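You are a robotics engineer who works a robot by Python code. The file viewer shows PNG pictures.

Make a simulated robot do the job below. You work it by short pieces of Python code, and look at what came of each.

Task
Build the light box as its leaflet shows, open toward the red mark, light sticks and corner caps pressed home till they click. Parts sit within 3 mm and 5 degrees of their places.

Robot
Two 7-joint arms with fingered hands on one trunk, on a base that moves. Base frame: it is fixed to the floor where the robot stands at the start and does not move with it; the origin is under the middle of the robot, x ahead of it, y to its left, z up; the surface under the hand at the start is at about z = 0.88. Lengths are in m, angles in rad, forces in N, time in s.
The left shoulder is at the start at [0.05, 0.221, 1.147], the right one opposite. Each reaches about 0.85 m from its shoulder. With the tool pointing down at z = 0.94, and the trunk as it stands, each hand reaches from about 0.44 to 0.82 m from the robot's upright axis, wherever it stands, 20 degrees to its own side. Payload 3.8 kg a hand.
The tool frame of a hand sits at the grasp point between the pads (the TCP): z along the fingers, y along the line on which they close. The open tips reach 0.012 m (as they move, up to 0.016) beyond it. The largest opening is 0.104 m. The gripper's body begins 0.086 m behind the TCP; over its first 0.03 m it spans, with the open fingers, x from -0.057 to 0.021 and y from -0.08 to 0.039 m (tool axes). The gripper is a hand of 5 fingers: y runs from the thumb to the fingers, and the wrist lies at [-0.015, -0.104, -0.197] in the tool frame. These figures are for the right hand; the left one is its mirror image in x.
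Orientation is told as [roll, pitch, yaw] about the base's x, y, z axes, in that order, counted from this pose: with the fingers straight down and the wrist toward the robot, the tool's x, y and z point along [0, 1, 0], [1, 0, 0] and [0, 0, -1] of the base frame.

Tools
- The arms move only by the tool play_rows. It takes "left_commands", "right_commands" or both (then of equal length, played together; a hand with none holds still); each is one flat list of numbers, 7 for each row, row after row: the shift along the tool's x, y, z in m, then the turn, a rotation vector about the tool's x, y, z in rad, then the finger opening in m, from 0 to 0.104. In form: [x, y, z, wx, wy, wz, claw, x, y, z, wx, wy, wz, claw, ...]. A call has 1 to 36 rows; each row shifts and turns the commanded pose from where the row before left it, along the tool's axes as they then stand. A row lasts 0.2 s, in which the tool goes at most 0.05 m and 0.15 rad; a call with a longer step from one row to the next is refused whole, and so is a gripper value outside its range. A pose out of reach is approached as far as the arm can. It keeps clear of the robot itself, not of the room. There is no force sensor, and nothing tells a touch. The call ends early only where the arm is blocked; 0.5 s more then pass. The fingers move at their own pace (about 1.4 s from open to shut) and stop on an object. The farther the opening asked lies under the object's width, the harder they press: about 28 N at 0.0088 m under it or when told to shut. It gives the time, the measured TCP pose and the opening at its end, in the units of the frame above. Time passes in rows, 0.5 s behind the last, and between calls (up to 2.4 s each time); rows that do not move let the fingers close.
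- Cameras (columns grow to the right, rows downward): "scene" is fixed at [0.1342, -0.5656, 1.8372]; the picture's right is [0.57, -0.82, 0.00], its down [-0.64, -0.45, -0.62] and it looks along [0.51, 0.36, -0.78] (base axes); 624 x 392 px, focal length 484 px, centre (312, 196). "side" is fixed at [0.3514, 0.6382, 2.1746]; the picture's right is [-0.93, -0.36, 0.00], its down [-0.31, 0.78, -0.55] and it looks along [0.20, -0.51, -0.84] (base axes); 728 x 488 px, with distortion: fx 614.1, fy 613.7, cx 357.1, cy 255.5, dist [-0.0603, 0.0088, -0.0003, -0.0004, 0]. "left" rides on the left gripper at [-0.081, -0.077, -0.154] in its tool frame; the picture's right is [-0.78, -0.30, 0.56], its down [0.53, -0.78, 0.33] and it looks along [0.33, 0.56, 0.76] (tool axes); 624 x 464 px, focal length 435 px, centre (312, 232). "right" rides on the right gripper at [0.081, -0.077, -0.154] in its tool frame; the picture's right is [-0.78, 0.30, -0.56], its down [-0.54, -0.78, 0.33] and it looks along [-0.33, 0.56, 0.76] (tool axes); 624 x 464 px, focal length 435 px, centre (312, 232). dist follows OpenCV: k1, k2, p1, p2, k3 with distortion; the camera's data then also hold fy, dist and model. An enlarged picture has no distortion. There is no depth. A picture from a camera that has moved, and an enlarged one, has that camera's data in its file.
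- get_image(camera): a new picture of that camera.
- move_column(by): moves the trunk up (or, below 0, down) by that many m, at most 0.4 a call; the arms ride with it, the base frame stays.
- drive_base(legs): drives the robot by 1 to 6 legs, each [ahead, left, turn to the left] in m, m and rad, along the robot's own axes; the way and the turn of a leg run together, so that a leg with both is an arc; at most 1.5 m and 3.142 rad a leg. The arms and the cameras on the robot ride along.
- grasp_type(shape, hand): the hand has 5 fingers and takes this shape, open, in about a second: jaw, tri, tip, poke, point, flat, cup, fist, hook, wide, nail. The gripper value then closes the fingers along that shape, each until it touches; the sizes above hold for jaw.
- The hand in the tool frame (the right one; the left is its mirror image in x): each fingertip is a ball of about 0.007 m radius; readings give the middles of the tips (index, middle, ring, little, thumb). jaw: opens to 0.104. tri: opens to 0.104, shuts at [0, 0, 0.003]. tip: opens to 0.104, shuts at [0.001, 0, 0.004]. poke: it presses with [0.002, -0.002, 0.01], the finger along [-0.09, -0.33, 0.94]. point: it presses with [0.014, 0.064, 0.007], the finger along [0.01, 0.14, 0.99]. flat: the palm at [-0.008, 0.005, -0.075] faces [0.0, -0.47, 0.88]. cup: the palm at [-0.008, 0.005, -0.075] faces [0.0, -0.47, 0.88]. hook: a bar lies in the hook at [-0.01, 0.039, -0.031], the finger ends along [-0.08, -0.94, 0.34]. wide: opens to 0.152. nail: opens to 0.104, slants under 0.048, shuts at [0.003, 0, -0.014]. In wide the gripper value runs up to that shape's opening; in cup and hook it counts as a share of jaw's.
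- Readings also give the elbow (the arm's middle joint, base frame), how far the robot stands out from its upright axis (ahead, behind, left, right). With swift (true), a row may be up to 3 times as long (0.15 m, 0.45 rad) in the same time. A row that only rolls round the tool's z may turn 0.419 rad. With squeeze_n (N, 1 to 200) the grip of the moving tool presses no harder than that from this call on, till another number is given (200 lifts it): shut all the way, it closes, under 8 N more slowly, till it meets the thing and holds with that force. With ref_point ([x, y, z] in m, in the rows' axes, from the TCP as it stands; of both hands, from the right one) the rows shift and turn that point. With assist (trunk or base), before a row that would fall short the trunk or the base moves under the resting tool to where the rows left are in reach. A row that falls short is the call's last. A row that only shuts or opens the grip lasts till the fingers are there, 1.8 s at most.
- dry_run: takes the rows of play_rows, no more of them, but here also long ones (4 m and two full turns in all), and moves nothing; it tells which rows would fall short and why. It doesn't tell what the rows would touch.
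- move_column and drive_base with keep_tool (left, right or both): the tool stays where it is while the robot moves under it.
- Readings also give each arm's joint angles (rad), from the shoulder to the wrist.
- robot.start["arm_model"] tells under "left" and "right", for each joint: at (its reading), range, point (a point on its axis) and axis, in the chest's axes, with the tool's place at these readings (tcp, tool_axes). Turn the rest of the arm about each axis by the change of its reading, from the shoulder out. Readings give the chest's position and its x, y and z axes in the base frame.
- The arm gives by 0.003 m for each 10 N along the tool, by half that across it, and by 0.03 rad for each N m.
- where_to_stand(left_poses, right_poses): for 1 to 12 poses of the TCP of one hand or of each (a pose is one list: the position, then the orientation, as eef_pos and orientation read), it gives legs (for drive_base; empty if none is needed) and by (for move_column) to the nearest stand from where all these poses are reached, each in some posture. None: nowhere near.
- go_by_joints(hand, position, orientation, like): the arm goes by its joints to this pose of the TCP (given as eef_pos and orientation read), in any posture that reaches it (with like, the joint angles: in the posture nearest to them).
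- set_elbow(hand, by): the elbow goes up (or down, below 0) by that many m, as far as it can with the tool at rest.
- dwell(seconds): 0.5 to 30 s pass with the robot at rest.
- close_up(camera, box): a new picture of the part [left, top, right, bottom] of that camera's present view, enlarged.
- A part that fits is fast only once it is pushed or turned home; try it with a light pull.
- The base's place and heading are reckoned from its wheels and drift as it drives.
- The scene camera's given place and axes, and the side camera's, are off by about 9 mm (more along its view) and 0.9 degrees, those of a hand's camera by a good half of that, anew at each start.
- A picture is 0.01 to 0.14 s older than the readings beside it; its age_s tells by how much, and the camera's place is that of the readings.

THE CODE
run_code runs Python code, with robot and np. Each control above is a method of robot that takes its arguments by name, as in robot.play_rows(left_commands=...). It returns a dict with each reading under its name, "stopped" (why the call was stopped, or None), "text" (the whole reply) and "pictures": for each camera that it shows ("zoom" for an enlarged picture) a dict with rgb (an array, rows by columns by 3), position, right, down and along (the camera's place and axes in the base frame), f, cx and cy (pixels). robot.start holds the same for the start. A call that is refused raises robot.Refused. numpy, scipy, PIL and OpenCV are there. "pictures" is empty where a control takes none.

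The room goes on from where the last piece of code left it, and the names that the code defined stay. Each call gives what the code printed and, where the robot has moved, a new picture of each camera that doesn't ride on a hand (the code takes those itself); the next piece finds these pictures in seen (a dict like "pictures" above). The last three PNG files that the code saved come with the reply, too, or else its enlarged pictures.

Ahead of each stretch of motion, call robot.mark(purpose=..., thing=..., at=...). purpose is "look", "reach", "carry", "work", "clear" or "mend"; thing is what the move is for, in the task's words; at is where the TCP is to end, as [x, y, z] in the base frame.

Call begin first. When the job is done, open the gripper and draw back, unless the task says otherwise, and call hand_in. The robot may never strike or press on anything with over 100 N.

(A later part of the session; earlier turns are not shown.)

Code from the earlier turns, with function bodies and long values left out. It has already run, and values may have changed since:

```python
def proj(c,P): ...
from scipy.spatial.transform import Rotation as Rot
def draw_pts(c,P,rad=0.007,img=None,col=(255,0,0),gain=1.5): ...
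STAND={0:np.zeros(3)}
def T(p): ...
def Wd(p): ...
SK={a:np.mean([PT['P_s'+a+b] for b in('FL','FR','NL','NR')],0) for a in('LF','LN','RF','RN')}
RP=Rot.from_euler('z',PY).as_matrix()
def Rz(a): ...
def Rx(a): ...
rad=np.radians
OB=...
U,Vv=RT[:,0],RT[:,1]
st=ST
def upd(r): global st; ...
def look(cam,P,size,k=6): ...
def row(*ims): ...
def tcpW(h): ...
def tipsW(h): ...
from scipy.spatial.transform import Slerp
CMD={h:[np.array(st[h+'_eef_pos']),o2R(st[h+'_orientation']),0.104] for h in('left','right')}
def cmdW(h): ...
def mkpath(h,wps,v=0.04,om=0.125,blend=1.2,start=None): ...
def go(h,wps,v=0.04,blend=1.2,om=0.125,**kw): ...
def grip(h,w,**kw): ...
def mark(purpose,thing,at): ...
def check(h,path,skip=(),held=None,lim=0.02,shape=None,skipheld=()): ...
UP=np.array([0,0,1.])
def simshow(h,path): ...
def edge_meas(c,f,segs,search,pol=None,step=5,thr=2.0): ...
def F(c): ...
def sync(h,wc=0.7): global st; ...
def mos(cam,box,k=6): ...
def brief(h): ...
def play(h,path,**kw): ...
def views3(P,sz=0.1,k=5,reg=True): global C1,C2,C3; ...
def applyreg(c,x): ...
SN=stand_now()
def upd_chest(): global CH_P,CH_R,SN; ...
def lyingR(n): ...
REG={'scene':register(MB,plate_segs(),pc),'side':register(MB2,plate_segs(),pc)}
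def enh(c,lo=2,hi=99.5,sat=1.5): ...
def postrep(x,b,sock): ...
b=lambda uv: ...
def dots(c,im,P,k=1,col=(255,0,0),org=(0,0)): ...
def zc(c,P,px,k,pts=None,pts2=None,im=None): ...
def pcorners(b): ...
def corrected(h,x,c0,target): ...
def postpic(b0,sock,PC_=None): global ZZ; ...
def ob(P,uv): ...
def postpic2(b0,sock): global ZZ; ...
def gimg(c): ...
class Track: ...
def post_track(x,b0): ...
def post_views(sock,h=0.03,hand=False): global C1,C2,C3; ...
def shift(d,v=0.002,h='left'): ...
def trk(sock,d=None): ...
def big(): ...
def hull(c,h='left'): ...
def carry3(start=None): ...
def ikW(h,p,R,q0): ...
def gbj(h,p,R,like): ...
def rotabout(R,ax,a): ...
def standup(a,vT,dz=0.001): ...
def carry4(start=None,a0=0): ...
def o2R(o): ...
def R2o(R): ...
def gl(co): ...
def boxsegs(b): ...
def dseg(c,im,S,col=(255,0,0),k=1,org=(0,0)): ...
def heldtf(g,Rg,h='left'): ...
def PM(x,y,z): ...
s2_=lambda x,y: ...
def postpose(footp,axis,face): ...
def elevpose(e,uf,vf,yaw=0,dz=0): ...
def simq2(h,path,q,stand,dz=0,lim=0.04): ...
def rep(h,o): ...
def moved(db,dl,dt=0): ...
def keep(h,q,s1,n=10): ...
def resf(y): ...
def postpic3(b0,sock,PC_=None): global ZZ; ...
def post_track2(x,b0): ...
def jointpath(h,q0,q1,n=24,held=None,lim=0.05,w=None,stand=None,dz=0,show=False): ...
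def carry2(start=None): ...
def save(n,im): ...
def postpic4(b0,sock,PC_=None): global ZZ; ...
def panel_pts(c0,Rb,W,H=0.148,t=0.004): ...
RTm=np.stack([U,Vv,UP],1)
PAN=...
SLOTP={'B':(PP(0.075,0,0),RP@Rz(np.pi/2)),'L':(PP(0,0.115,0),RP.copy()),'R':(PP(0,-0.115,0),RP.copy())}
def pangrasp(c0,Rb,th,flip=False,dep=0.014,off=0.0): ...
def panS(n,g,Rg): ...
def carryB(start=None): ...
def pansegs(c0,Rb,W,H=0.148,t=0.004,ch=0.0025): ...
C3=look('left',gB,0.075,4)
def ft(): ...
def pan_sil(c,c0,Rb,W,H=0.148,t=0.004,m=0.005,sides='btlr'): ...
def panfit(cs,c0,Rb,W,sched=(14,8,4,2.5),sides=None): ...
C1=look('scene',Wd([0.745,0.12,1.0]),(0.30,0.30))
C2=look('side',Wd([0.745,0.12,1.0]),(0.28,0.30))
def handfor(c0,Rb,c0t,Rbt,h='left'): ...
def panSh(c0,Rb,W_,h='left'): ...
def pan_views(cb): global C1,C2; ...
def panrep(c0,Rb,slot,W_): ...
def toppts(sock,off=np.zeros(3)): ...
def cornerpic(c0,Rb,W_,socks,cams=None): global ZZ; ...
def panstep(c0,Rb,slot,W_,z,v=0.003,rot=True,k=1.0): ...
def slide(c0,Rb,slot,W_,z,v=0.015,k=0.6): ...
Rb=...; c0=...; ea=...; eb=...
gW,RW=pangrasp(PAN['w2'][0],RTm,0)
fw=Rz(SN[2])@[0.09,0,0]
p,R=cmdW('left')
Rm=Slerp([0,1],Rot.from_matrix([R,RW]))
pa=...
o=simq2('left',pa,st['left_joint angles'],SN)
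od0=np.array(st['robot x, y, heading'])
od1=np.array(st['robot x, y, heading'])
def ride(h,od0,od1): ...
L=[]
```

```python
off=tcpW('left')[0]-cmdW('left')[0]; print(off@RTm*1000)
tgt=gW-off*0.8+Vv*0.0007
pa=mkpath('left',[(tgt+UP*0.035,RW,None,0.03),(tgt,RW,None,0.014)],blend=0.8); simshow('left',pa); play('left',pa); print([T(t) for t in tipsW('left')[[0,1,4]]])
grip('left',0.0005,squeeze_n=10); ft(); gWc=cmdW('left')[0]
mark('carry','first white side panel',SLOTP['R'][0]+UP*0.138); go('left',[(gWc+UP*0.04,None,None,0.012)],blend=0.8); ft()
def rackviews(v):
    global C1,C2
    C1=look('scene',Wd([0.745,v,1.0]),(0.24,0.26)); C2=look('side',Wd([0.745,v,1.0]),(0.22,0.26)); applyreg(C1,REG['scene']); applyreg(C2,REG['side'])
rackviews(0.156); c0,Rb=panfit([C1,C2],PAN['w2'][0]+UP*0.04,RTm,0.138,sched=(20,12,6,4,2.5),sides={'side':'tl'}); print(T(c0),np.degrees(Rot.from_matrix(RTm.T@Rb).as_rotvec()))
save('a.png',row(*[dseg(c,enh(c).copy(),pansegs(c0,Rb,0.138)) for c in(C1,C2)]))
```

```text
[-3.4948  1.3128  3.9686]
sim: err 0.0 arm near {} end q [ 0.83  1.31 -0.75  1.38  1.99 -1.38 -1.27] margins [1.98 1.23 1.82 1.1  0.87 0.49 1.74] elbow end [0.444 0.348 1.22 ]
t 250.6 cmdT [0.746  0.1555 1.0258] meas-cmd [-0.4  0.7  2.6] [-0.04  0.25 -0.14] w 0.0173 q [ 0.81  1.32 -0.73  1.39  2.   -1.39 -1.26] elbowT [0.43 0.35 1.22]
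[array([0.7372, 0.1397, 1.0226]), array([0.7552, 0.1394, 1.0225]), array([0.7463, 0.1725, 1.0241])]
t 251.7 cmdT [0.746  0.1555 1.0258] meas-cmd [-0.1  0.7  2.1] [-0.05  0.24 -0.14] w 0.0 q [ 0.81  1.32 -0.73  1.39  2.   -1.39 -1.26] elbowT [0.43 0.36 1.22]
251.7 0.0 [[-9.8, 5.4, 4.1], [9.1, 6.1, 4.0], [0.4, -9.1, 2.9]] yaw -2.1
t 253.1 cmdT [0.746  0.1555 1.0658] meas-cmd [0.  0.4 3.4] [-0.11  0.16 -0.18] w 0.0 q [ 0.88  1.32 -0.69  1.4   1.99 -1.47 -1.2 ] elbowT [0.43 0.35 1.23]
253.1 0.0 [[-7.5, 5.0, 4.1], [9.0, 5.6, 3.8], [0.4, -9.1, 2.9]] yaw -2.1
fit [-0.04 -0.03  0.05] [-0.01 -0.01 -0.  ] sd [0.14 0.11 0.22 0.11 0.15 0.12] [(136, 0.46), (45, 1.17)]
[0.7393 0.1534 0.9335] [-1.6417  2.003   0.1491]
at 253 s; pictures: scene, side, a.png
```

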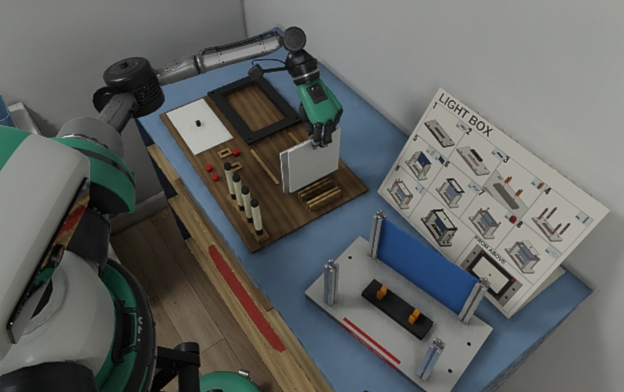

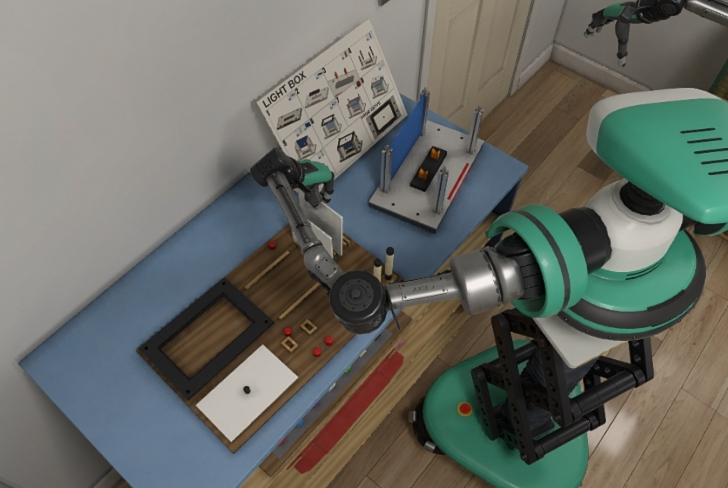

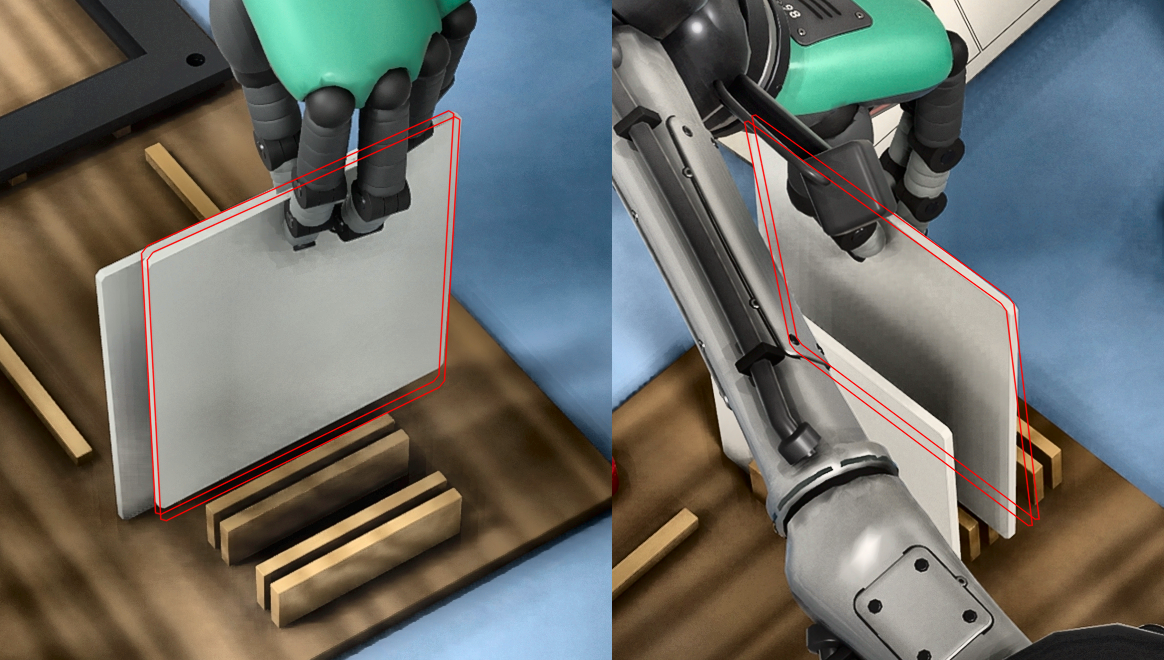

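```python
c0,Rb=panfit([C1,C2],PAN['w2'][0]+UP*0.0415+Vv*0.007,RTm@Rx(rad(2.8)),0.138,sched=(10,6,4,2.5),sides={'side':'tl'}); print(T(c0),np.degrees(Rot.from_matrix(RTm.T@Rb).as_rotvec()))
save('a.png',row(*[dseg(c,enh(c).copy(),pansegs(c0,Rb,0.138)) for c in(C1,C2)]))
OB.pop('w2',None); Sh=panSh(c0,Rb,0.138)
cR,RbR=SLOTP['R']; pp,RR=handfor(c0,Rb,cR+UP*0.175,RbR); p,R=cmdW('left'); Rm=Slerp([0,1],Rot.from_matrix([R,RR]))
pa=mkpath('left',[(p+UP*0.11-Vv*0.04,R,None),(Wd([0.715,0.02,1.24]),Rm(0.3).as_matrix(),None),(Wd([0.72,-0.2,1.24]),Rm(0.9).as_matrix(),None),(pp+UP*0.012,RR,None),(pp,RR,None,0.008)],v=0.036,om=0.09,blend=1.8)
check('left',pa,held=Sh,lim=0.04); rep('left',simq2('left',pa+mkpath('left',[(pp-UP*0.175,RR,None)],start=pa[-1]),st['left_joint angles'],SN))
```

```text
fit [ 0.  0. -0.] [-0.  0.  0.] sd [0.09 0.07 0.15 0.07 0.1  0.08] [(143, 0.11), (71, 0.15)]
[0.7443 0.1618 0.932 ] [ 2.2528 -0.2824 -0.2497]
22 rows; near: {'w1': (30.0, 0), 'held-rack': (20.5, 0), 'held-w1': (27.2, 0), 'held-PLF': (28.0, 11), 'held-PRF': (5.0, 21), 'held-PRN': (5.0, 21), 'held-pB': (28.2, 21)}
err 0.0 {} end [ 1.28  0.27 -1.09  1.09  1.27 -1.08 -0.25] marg [1.37 0.59 1.48 0.92 0.89 0.33 1.8 ] maxstep 0.13 elbow [0.54 0.07 1.19]
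at 253 s; pictures: a.png
```

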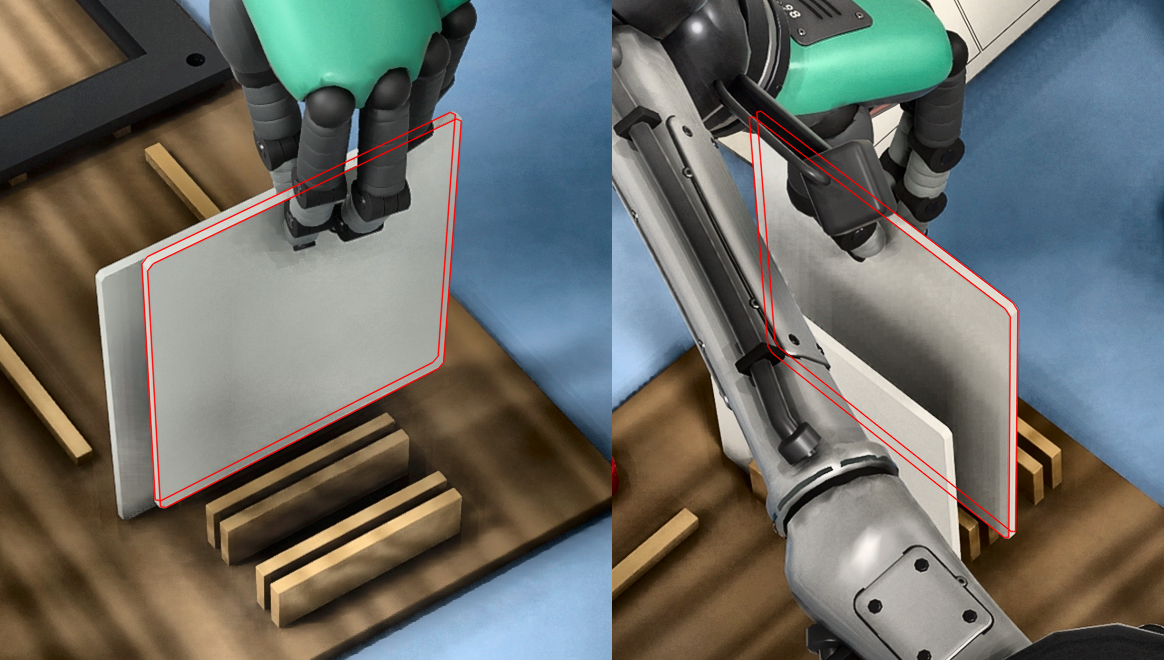

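```python
play('left',pa); ft()
def pan_views(cb):
    global C1,C2
    C1=look('scene',cb+UP*0.06,(0.24,0.26)); C2=look('side',cb+UP*0.06,(0.22,0.28)); applyreg(C1,REG['scene']); applyreg(C2,REG['side'])
pan_views(cR+UP*0.175); c0,Rb=panfit([C1,C2],cR+UP*0.175,RbR,0.138,sched=(14,8,4,2.5)); panrep(c0,Rb,'R',0.138)
save('a.png',row(*[dseg(c,enh(c).copy(),pansegs(c0,Rb,0.138)) for c in(C1,C2)]))
```

```text
t 257.7 cmdT [ 0.7373 -0.319   1.2171] meas-cmd [-1.9  2.3  3.7] [-0.12  0.12 -0.29] w 0.0 q [ 1.58  0.21 -0.99  1.    1.36 -1.36 -0.21] elbowT [0.55 0.06 1.28]
257.7 0.0 [[-8.6, 5.2, 5.4], [9.0, 5.6, 3.8], [0.4, -9.1, 2.9]] yaw -1.3
fit [-0.01  0.1   0.07] [-0.08  0.   -0.02] sd [0.1  0.07 0.12 0.06 0.13 0.07] [(81, 0.96), (145, 0.31)]
corner- (along,across,up) [ -1.4   1.2 171.9] corner+ [ -1.4   2.6 173.2] rot [-0.06 -0.53  0.57]
at 258 s; pictures: scene, side, a.png
```

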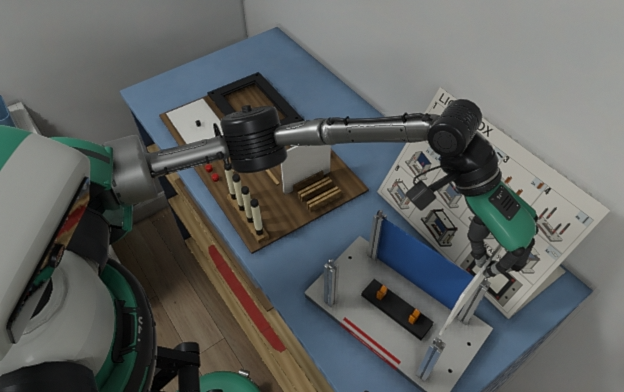

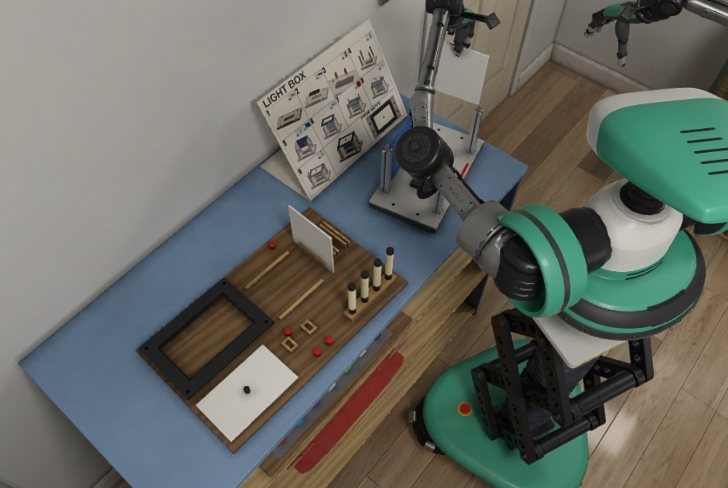

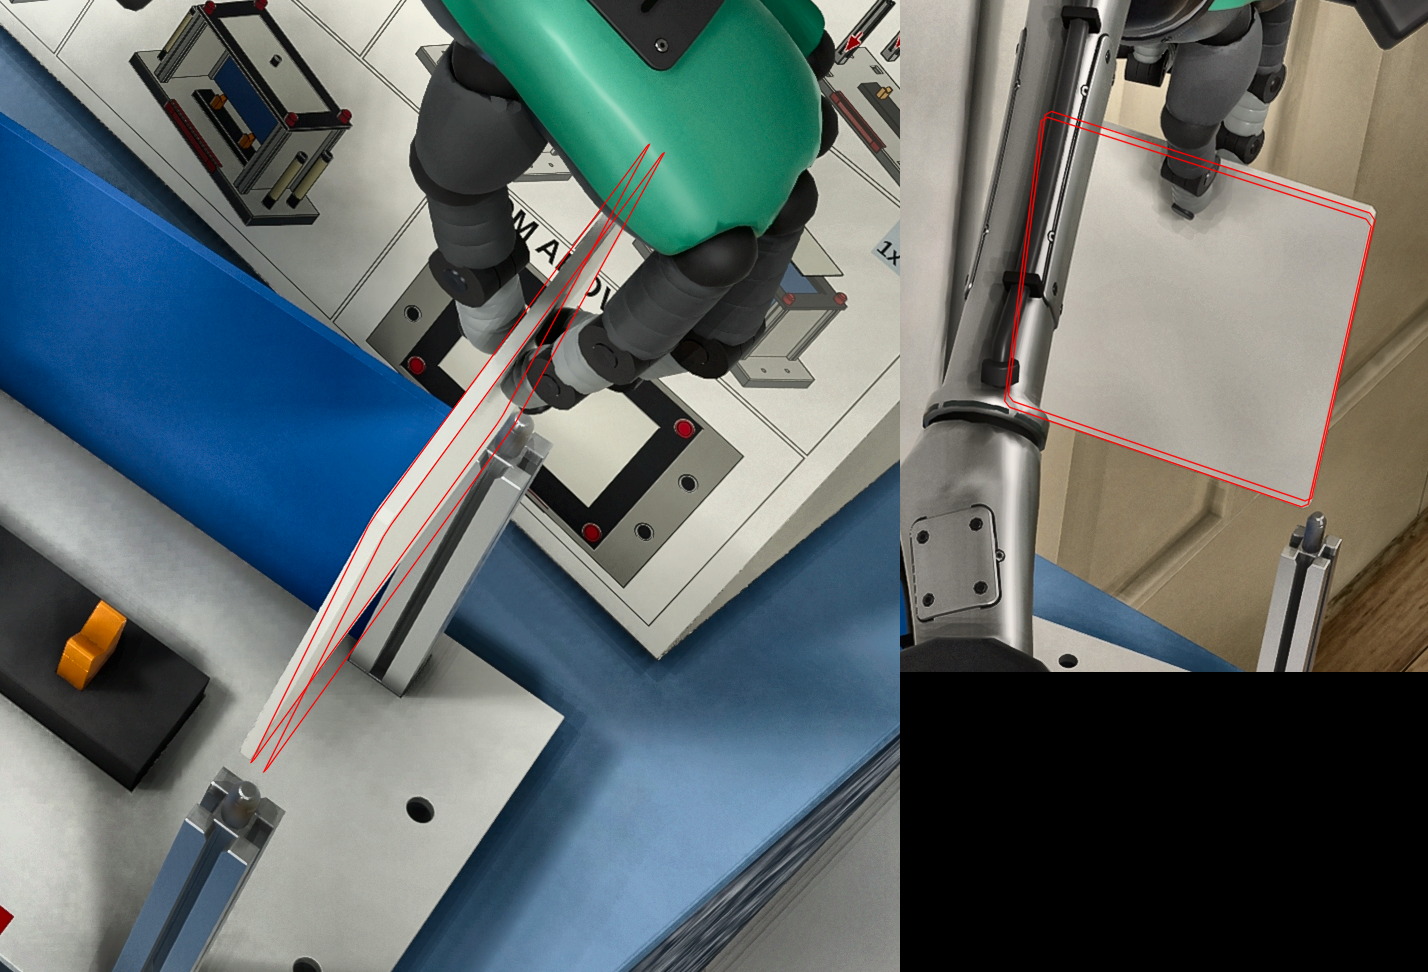

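```python
def panscore(cs,c0,Rb,W_,sides=None):
    s=0
    for c in cs:
        f=F(c); S=pan_sil(c,c0,Rb,W_,sides=(sides or {}).get(c['cam'],'btlr')); ms=edge_meas(c,f,S,2,thr=3.0)
        if ms:
            r=np.array([(proj(f,S[i][0]*(1-t)+S[i][1]*t)[0]-q_)@n for i,t,q_,n in ms]); s+=np.exp(-0.5*(r/0.5)**2).sum()
    return s
import io,contextlib
def panfit2(cs,c0,Rb,W_,sides=None,n=14,sig=(.0015,.003,.002,1.3,0.5,1.2),seed=0):
    rng=np.random.default_rng(seed); res=[]
    for i in range(n):
        z=rng.normal(size=6)*sig*(i>0); M=Rb@Rot.from_rotvec(np.radians(z[3:])).as_matrix()@Rb.T; top=c0+Rb[:,2]*0.1
        try:
            with contextlib.redirect_stdout(io.StringIO()): a_,b_=panfit(cs,top+M@(c0-top)+Rb@z[:3],M@Rb,W_,sched=(9,5,3,2),sides=sides)
        except Exception as ex: continue
        res.append((panscore(cs,a_,b_,W_,sides),a_,b_))
    res.sort(key=lambda a_:-a_[0]); print('scores',[round(a_[0]) for a_ in res]); return res[0][1],res[0][2]
c0,Rb=panfit2([C1,C2],cR+UP*0.175+RP[:,1]*0.005,RbR,0.138); panrep(c0,Rb,'R',0.138)
C3=look('left',cR+UP*0.2+RP[:,0]*0.0,0.26,2)
save('a.png',row(*[dseg(c,enh(c).copy(),pansegs(c0,Rb,0.138)) for c in(C1,C2,C3)]))
```

```text
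scores [220, 145, 144, 130, 127, 117, 108, 95, 93, 89, 88, 82, 63, 58]
corner- (along,across,up) [ -2.5   5.2 175.4] corner+ [ -2.5   4.9 175.4] rot [ 1.44 -0.01 -0.13]
scaled
at 258 s; pictures: a.png
```

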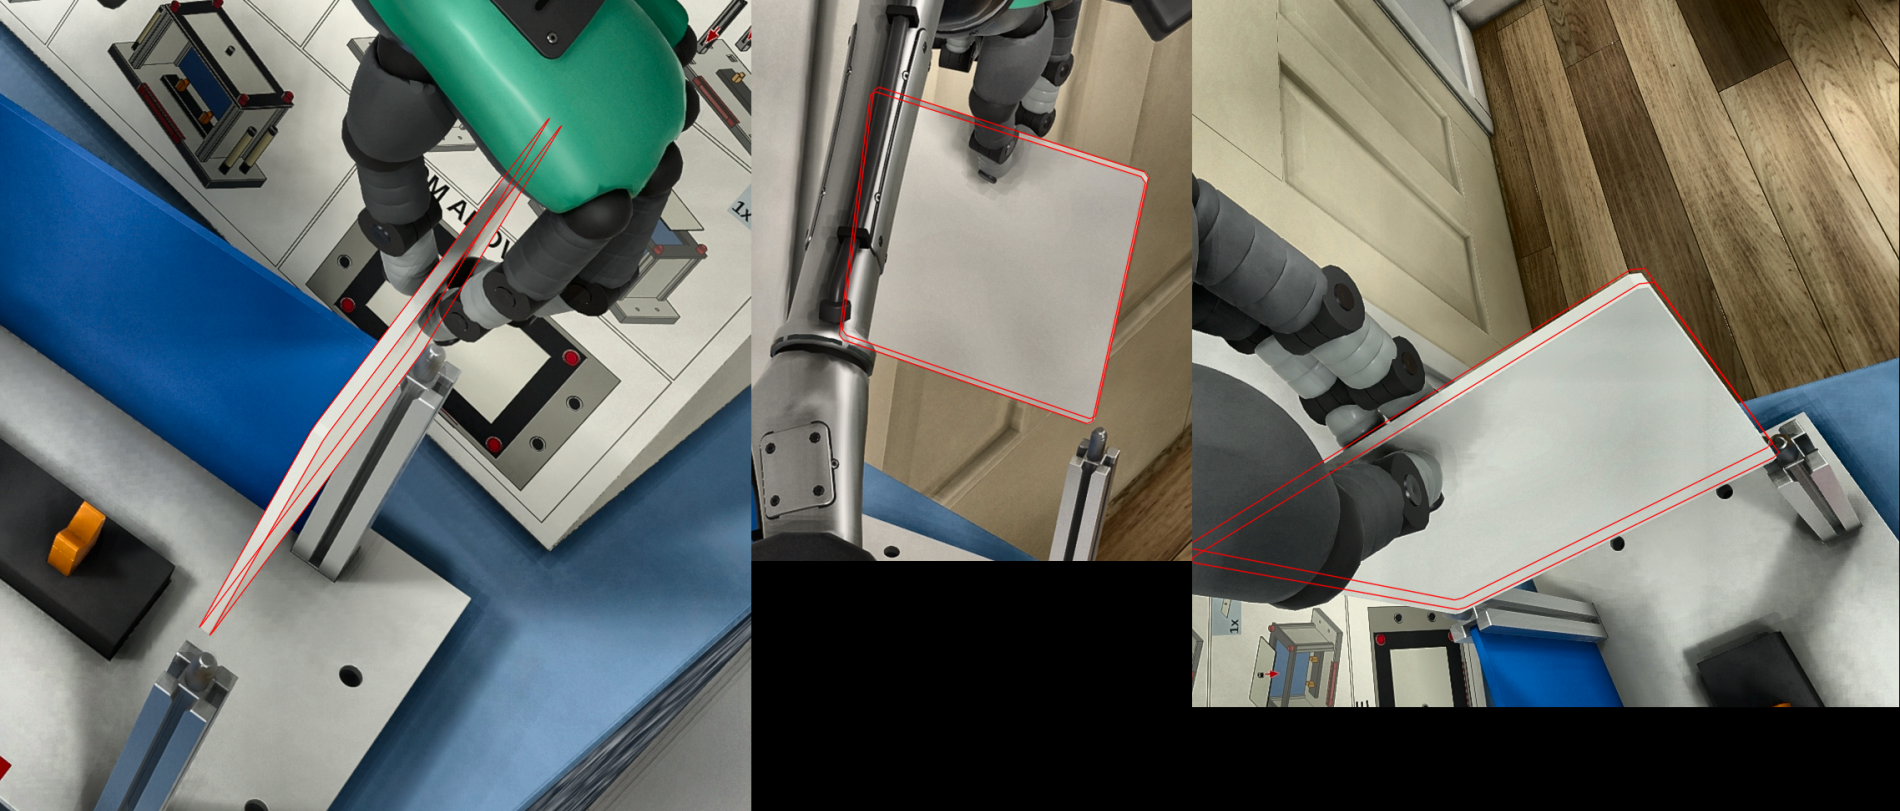

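```python
p,R=handfor(c0,Rb,cR+UP*0.154,RbR)
pa=mkpath('left',[(p+UP*0.019,R,None,0.003),(p,R,None,0.005)],om=0.02,blend=1.0); play('left',pa); ft()
pan_views(cR+UP*0.154); c0,Rb=panfit2([C1,C2],cR+UP*0.154,RbR,0.138,n=24,sig=(.001,.0015,.001,0.6,0.3,1.2)); panrep(c0,Rb,'R',0.138)
cornerpic(c0,Rb,0.138,('RN','RF'))
```

```text
t 259.7 cmdT [ 0.7402 -0.3199  1.1958] meas-cmd [-1.   1.4  3.2] [ 0.16  0.26 -0.29] w 0.0 q [ 1.52  0.22 -0.99  1.03  1.35 -1.31 -0.21] elbowT [0.55 0.06 1.26]
259.7 0.0 [[-8.6, 5.2, 5.4], [9.0, 5.6, 3.8], [0.4, -9.1, 2.9]] yaw -1.3
scores [216, 216, 216, 216, 216, 216, 216, 153, 133, 133, 125, 121, 120, 117, 117, 114, 113, 111, 109, 108, 107, 96, 95, 82]
corner- (along,across,up) [  2.1   3.9 152.5] corner+ [  2.1   1.3 154.6] rot [ 1.61 -0.9  -1.07]
at 260 s; pictures: scene, side, a.png
```

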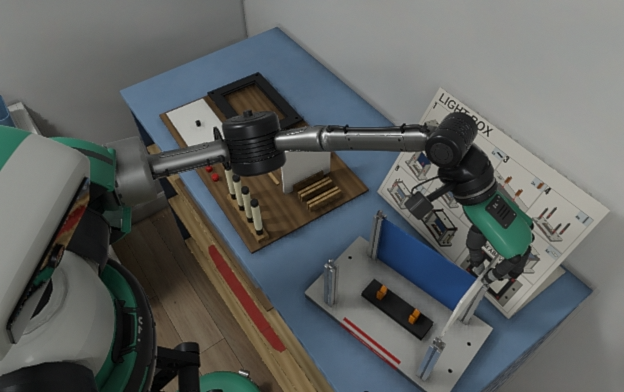

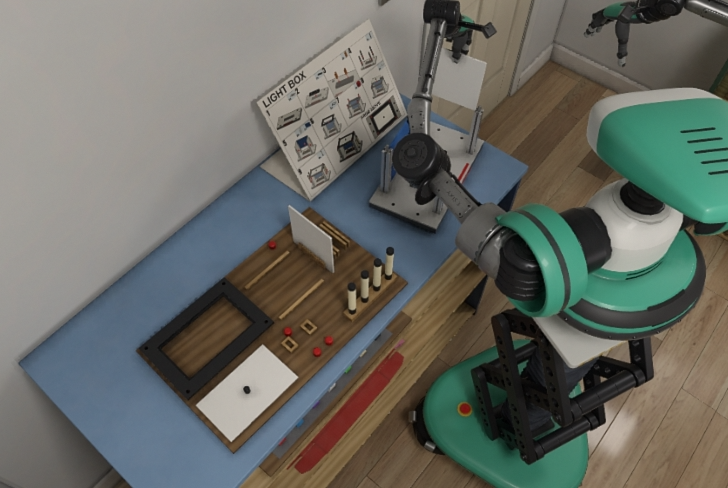

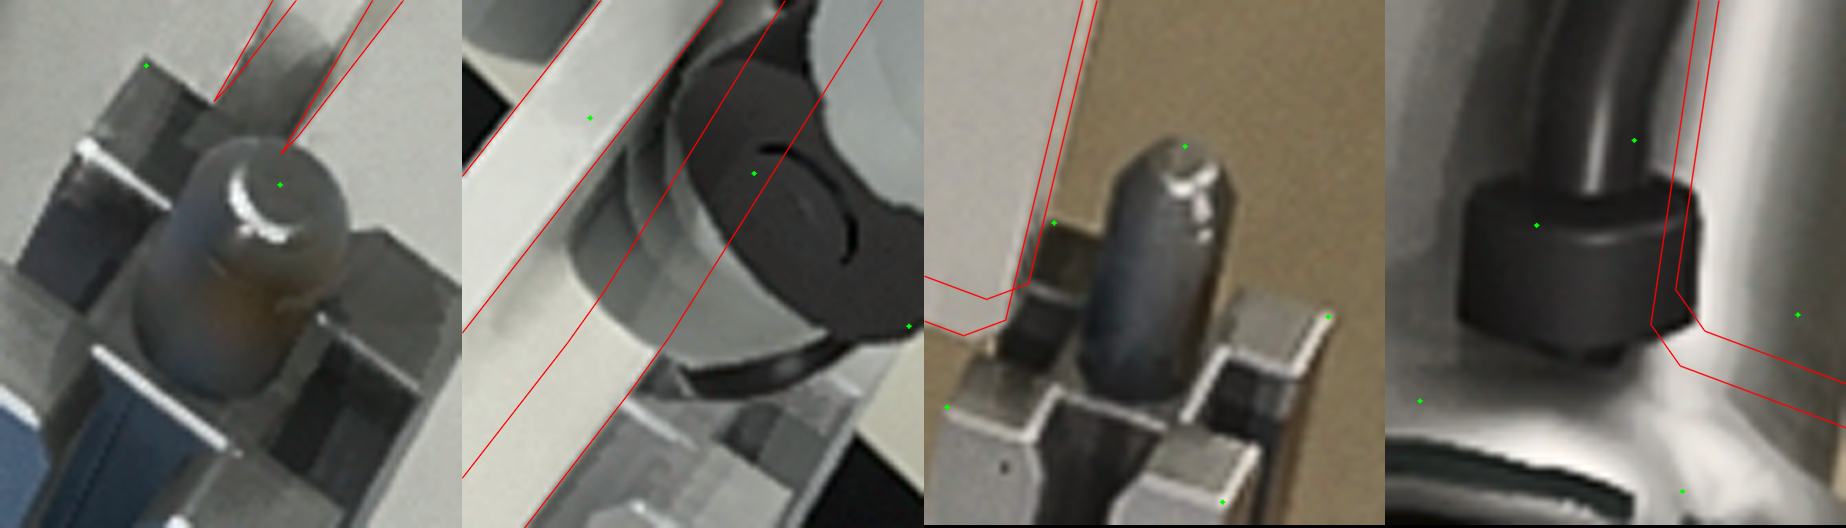

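```python
C3=look('left',cR+UP*0.155,(0.2,0.13),4); L=[]
for s_ in('RN','RF'):
    im=zc(C3,SK[s_]+UP*0.155,(100,100),4,None,toppts(s_)); o_,k=C3['_z']; dseg(C3,im,pansegs(c0,Rb,0.138),k=k,org=o_); L.append(im)
save('a.png',row(*L)); save('b.png',row(*[dseg(c,enh(c).copy(),pansegs(c0,Rb,0.138)) for c in(C1,C2)]))
```

```text
at 260 s; pictures: a.png, b.png
```

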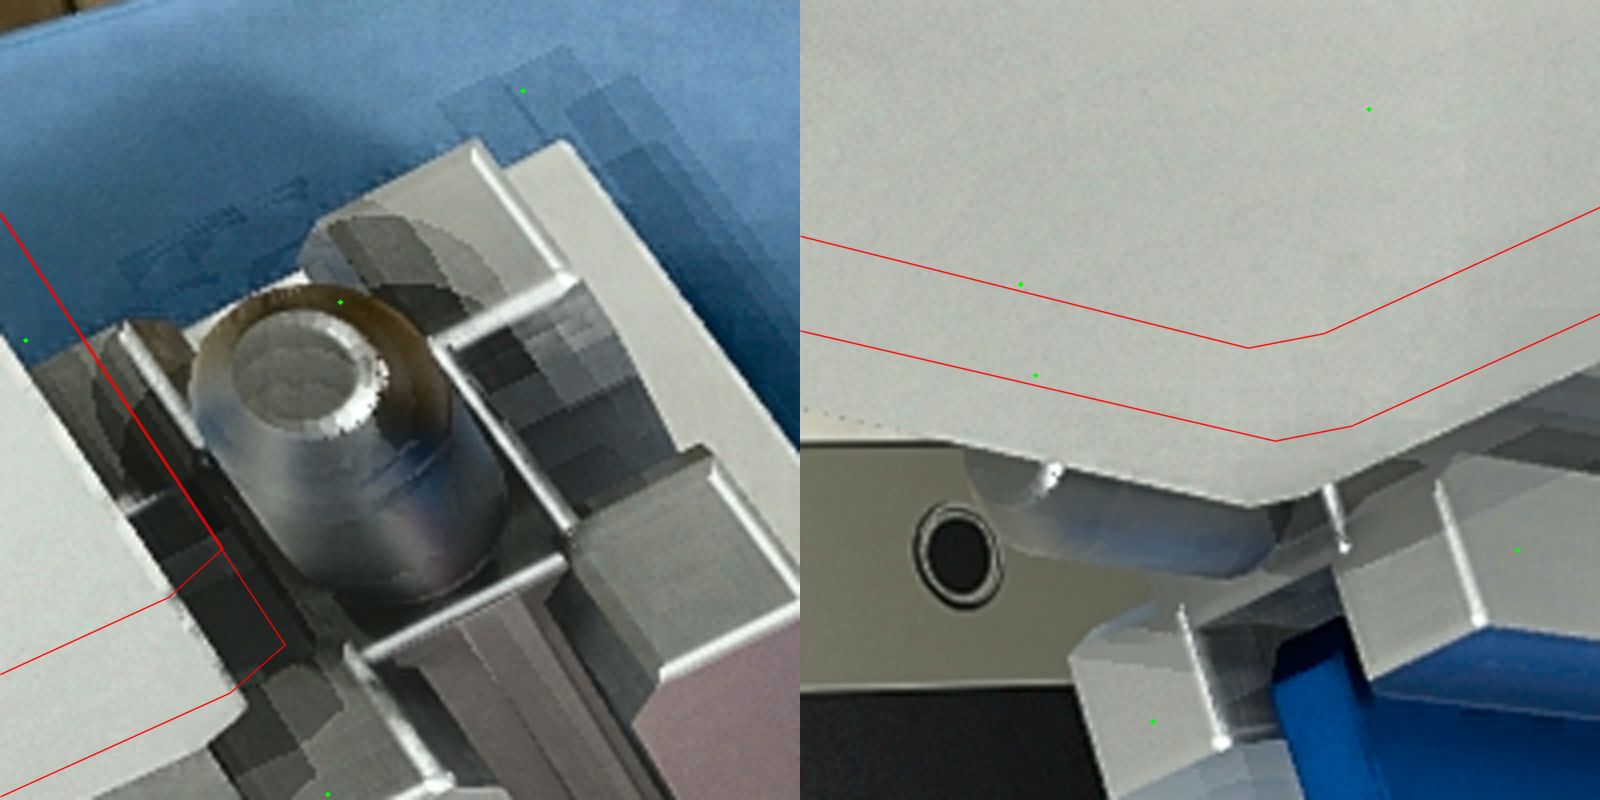

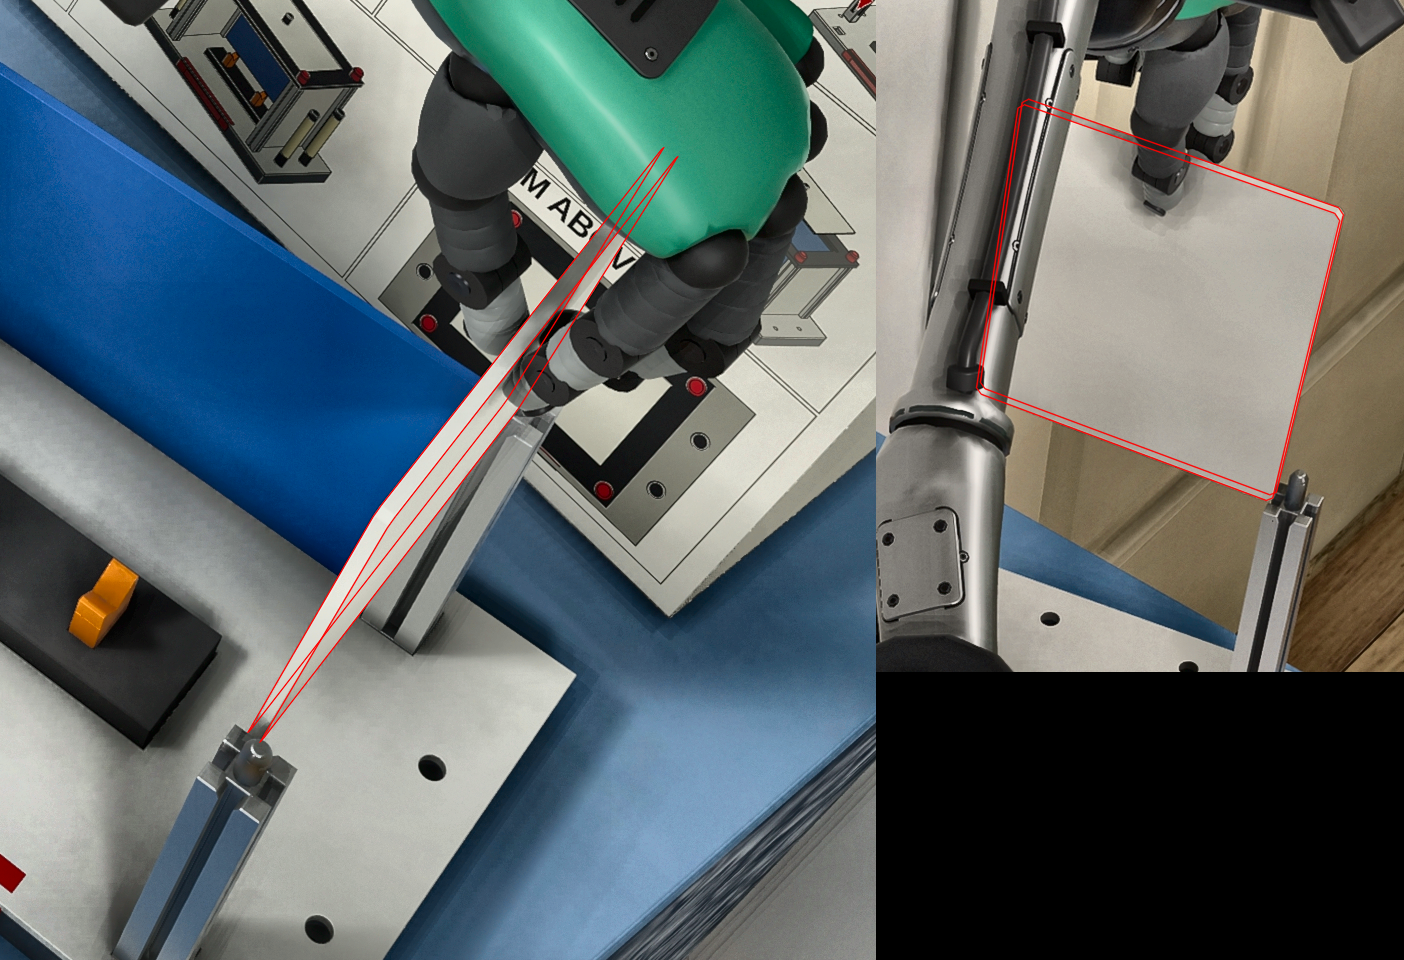

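```python
def panstep(c0,Rb,slot,W_,z,v=0.003,k=(0,1,1),across=0.0):
    cs,Rs=SLOTP[slot]; x_=Rot.from_matrix(Rs.T@Rb).as_rotvec()
    Rt=Rs@Rot.from_rotvec(x_*(1-np.array(k))).as_matrix(); ct=cs+UP*z+Rs[:,1]*across
    p,R=handfor(c0,Rb,ct,Rt); play('left',mkpath('left',[(p,R,None,v)],om=0.015,blend=0.6)); ft()
    pan_views(ct); c0,Rb=panfit2([C1,C2],ct,Rt,W_,n=20,sig=(.001,.0012,.001,0.6,0.4,0.8)); ea,eb=panrep(c0,Rb,slot,W_); return c0,Rb,ea,eb
c0,Rb,ea,eb=panstep(c0,Rb,'R',0.138,0.1528,0.002,k=(0,0.6,0.7))
if max(abs(ea[1]),abs(eb[1]))<1.5 and abs(ea[0])<1.8:
    c0,Rb,ea,eb=panstep(c0,Rb,'R',0.138,0.144,0.004,k=(0,0,0))
cornerpic(c0,Rb,0.138,('RN',))
```

```text
t 260.7 cmdT [ 0.7401 -0.3226  1.195 ] meas-cmd [-1.5  1.8  4. ] [-0.18  0.13 -0.08] w 0.0 q [ 1.52  0.22 -0.99  1.04  1.34 -1.3  -0.19] elbowT [0.55 0.06 1.26]
260.7 0.0 [[-8.6, 5.2, 5.4], [9.0, 5.6, 3.8], [0.4, -9.1, 2.9]] yaw -1.3
scores [194, 194, 194, 194, 194, 194, 194, 194, 194, 194, 194, 194, 194, 194, 194, 194, 194, 194, 194, 194]
corner- (along,across,up) [  1.3  -0.  151.6] corner+ [  1.3  -0.3 154. ] rot [ 1.49 -1.   -0.09]
t 261.8 cmdT [ 0.7389 -0.3228  1.1862] meas-cmd [-1.3  1.5  3.7] [-0.18  0.08 -0.08] w 0.0 q [ 1.5   0.23 -1.    1.06  1.33 -1.29 -0.18] elbowT [0.55 0.06 1.25]
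261.8 0.0 [[-8.6, 5.2, 5.4], [8.2, 6.1, 4.0], [-0.5, -9.1, 2.3]] yaw -3.1
scores [207, 207, 207, 207, 207, 207, 207, 207, 207, 207, 207, 207, 207, 207, 207, 207, 207, 207, 207, 207]
corner- (along,across,up) [ -0.7  -0.3 144. ] corner+ [ -0.8   0.4 145.3] rot [ 1.42 -0.52  0.31]
at 262 s; pictures: scene, side, a.png
```

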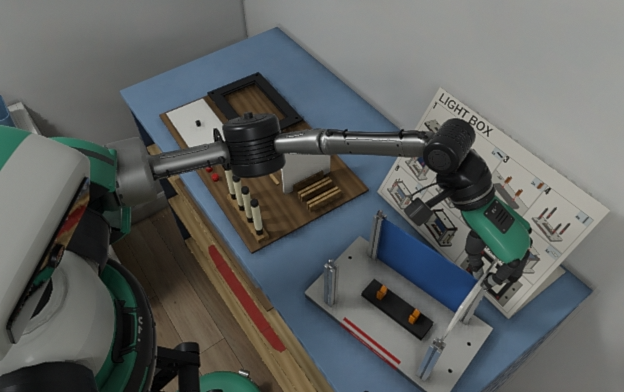

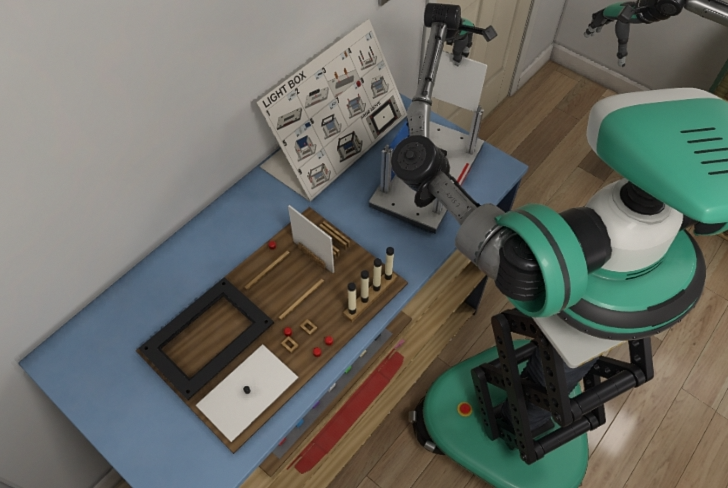

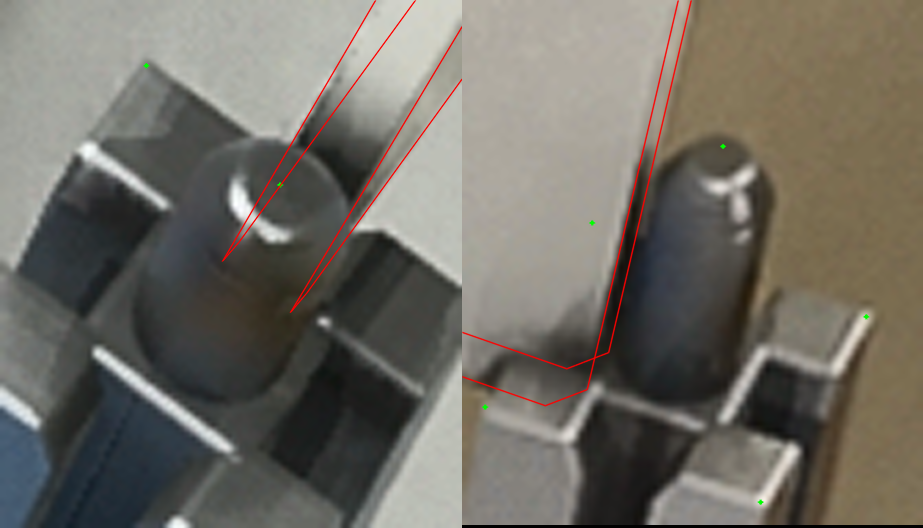

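```python
def slide(c0,Rb,slot,W_,z,v=0.015,k=0.9,sides=None):
    cs,Rs=SLOTP[slot]; top=c0+Rb[:,2]*0.134; e=top-cs; d=np.array([-e[0]*k,-e[1]*k,cs[2]+z-c0[2]]); p,R=cmdW('left')
    pa=mkpath('left',[(p+d*[0.8,0.8,0.4],None,None,v),(p+d,None,None,v)],blend=1.0); check('left',[(a_[0],a_[1],0.004) for a_ in pa],lim=0.015); simshow('left',pa); play('left',pa); ft()
    pan_views(cs+UP*z); c0,Rb=panfit2([C1,C2],cs+UP*z,Rs,W_,n=12,sig=(.0007,.0007,.001,0.4,0.3,0.3),sides=sides); ea,eb=panrep(c0,Rb,slot,W_); return c0,Rb,ea,eb
c0,Rb,ea,eb=slide(c0,Rb,'R',0.138,0.09,0.011)
save('a.png',row(*[dseg(c,enh(c).copy(),pansegs(c0,Rb,0.138)) for c in(C1,C2)]))
if abs(ea[2]-90)<3 and abs(eb[2]-90)<3:
    c0,Rb,ea,eb=slide(c0,Rb,'R',0.138,0.0015,0.016,k=0.5)
    save('b.png',row(*[dseg(c,enh(c).copy(),pansegs(cR,RbR,0.138)) for c in(C1,C2)]))
```

```text
8 rows; near: {}
sim: err 0.0 arm near {} end q [ 1.4   0.27 -1.02  1.12  1.3  -1.21 -0.19] margins [1.47 0.63 1.54 1.02 1.53 0.72 2.81] elbow end [0.555 0.064 1.226]
t 263.7 cmdT [ 0.7398 -0.3195  1.1315] meas-cmd [-1.4  1.2  3.4] [-0.21  0.06 -0.09] w 0.0 q [ 1.42  0.28 -1.04  1.13  1.32 -1.2  -0.18] elbowT [0.55 0.08 1.23]
263.7 0.0 [[-9.6, 4.9, 3.9], [8.2, 6.1, 4.0], [-0.5, -9.1, 2.3]] yaw -3.9
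scores [161, 161, 161, 161, 161, 161, 161, 160, 160, 160, 160, 160]
corner- (along,across,up) [-0.7  0.3 89.5] corner+ [-0.7  0.4 89.4] rot [0.53 0.05 0.06]
8 rows; near: {'PRF': (10.4, 7)}
sim: err 0.0 arm near {} end q [ 1.27  0.29 -1.09  1.12  1.27 -1.06 -0.22] margins [1.56 0.67 1.47 1.08 1.54 0.81 2.78] elbow end [0.548 0.073 1.187]
t 265.5 cmdT [ 0.7399 -0.319   1.0436] meas-cmd [-2.5  1.3  2.7] [-0.14  0.1  -0.1 ] w 0.0 q [ 1.26  0.29 -1.07  1.14  1.26 -1.07 -0.22] elbowT [0.54 0.08 1.19]
265.5 0.0 [[-9.6, 4.9, 3.9], [7.8, 6.0, 5.1], [-0.5, -9.1, 2.3]] yaw -3.6
scores [165, 165, 165, 165, 140, 140, 140, 140, 139, 129, 118, 118]
corner- (along,across,up) [-0.9 -0.2  2.5] corner+ [-0.9  0.5  2.4] rot [0.58 0.04 0.27]
at 265 s; pictures: scene, side, a.png, b.png
```

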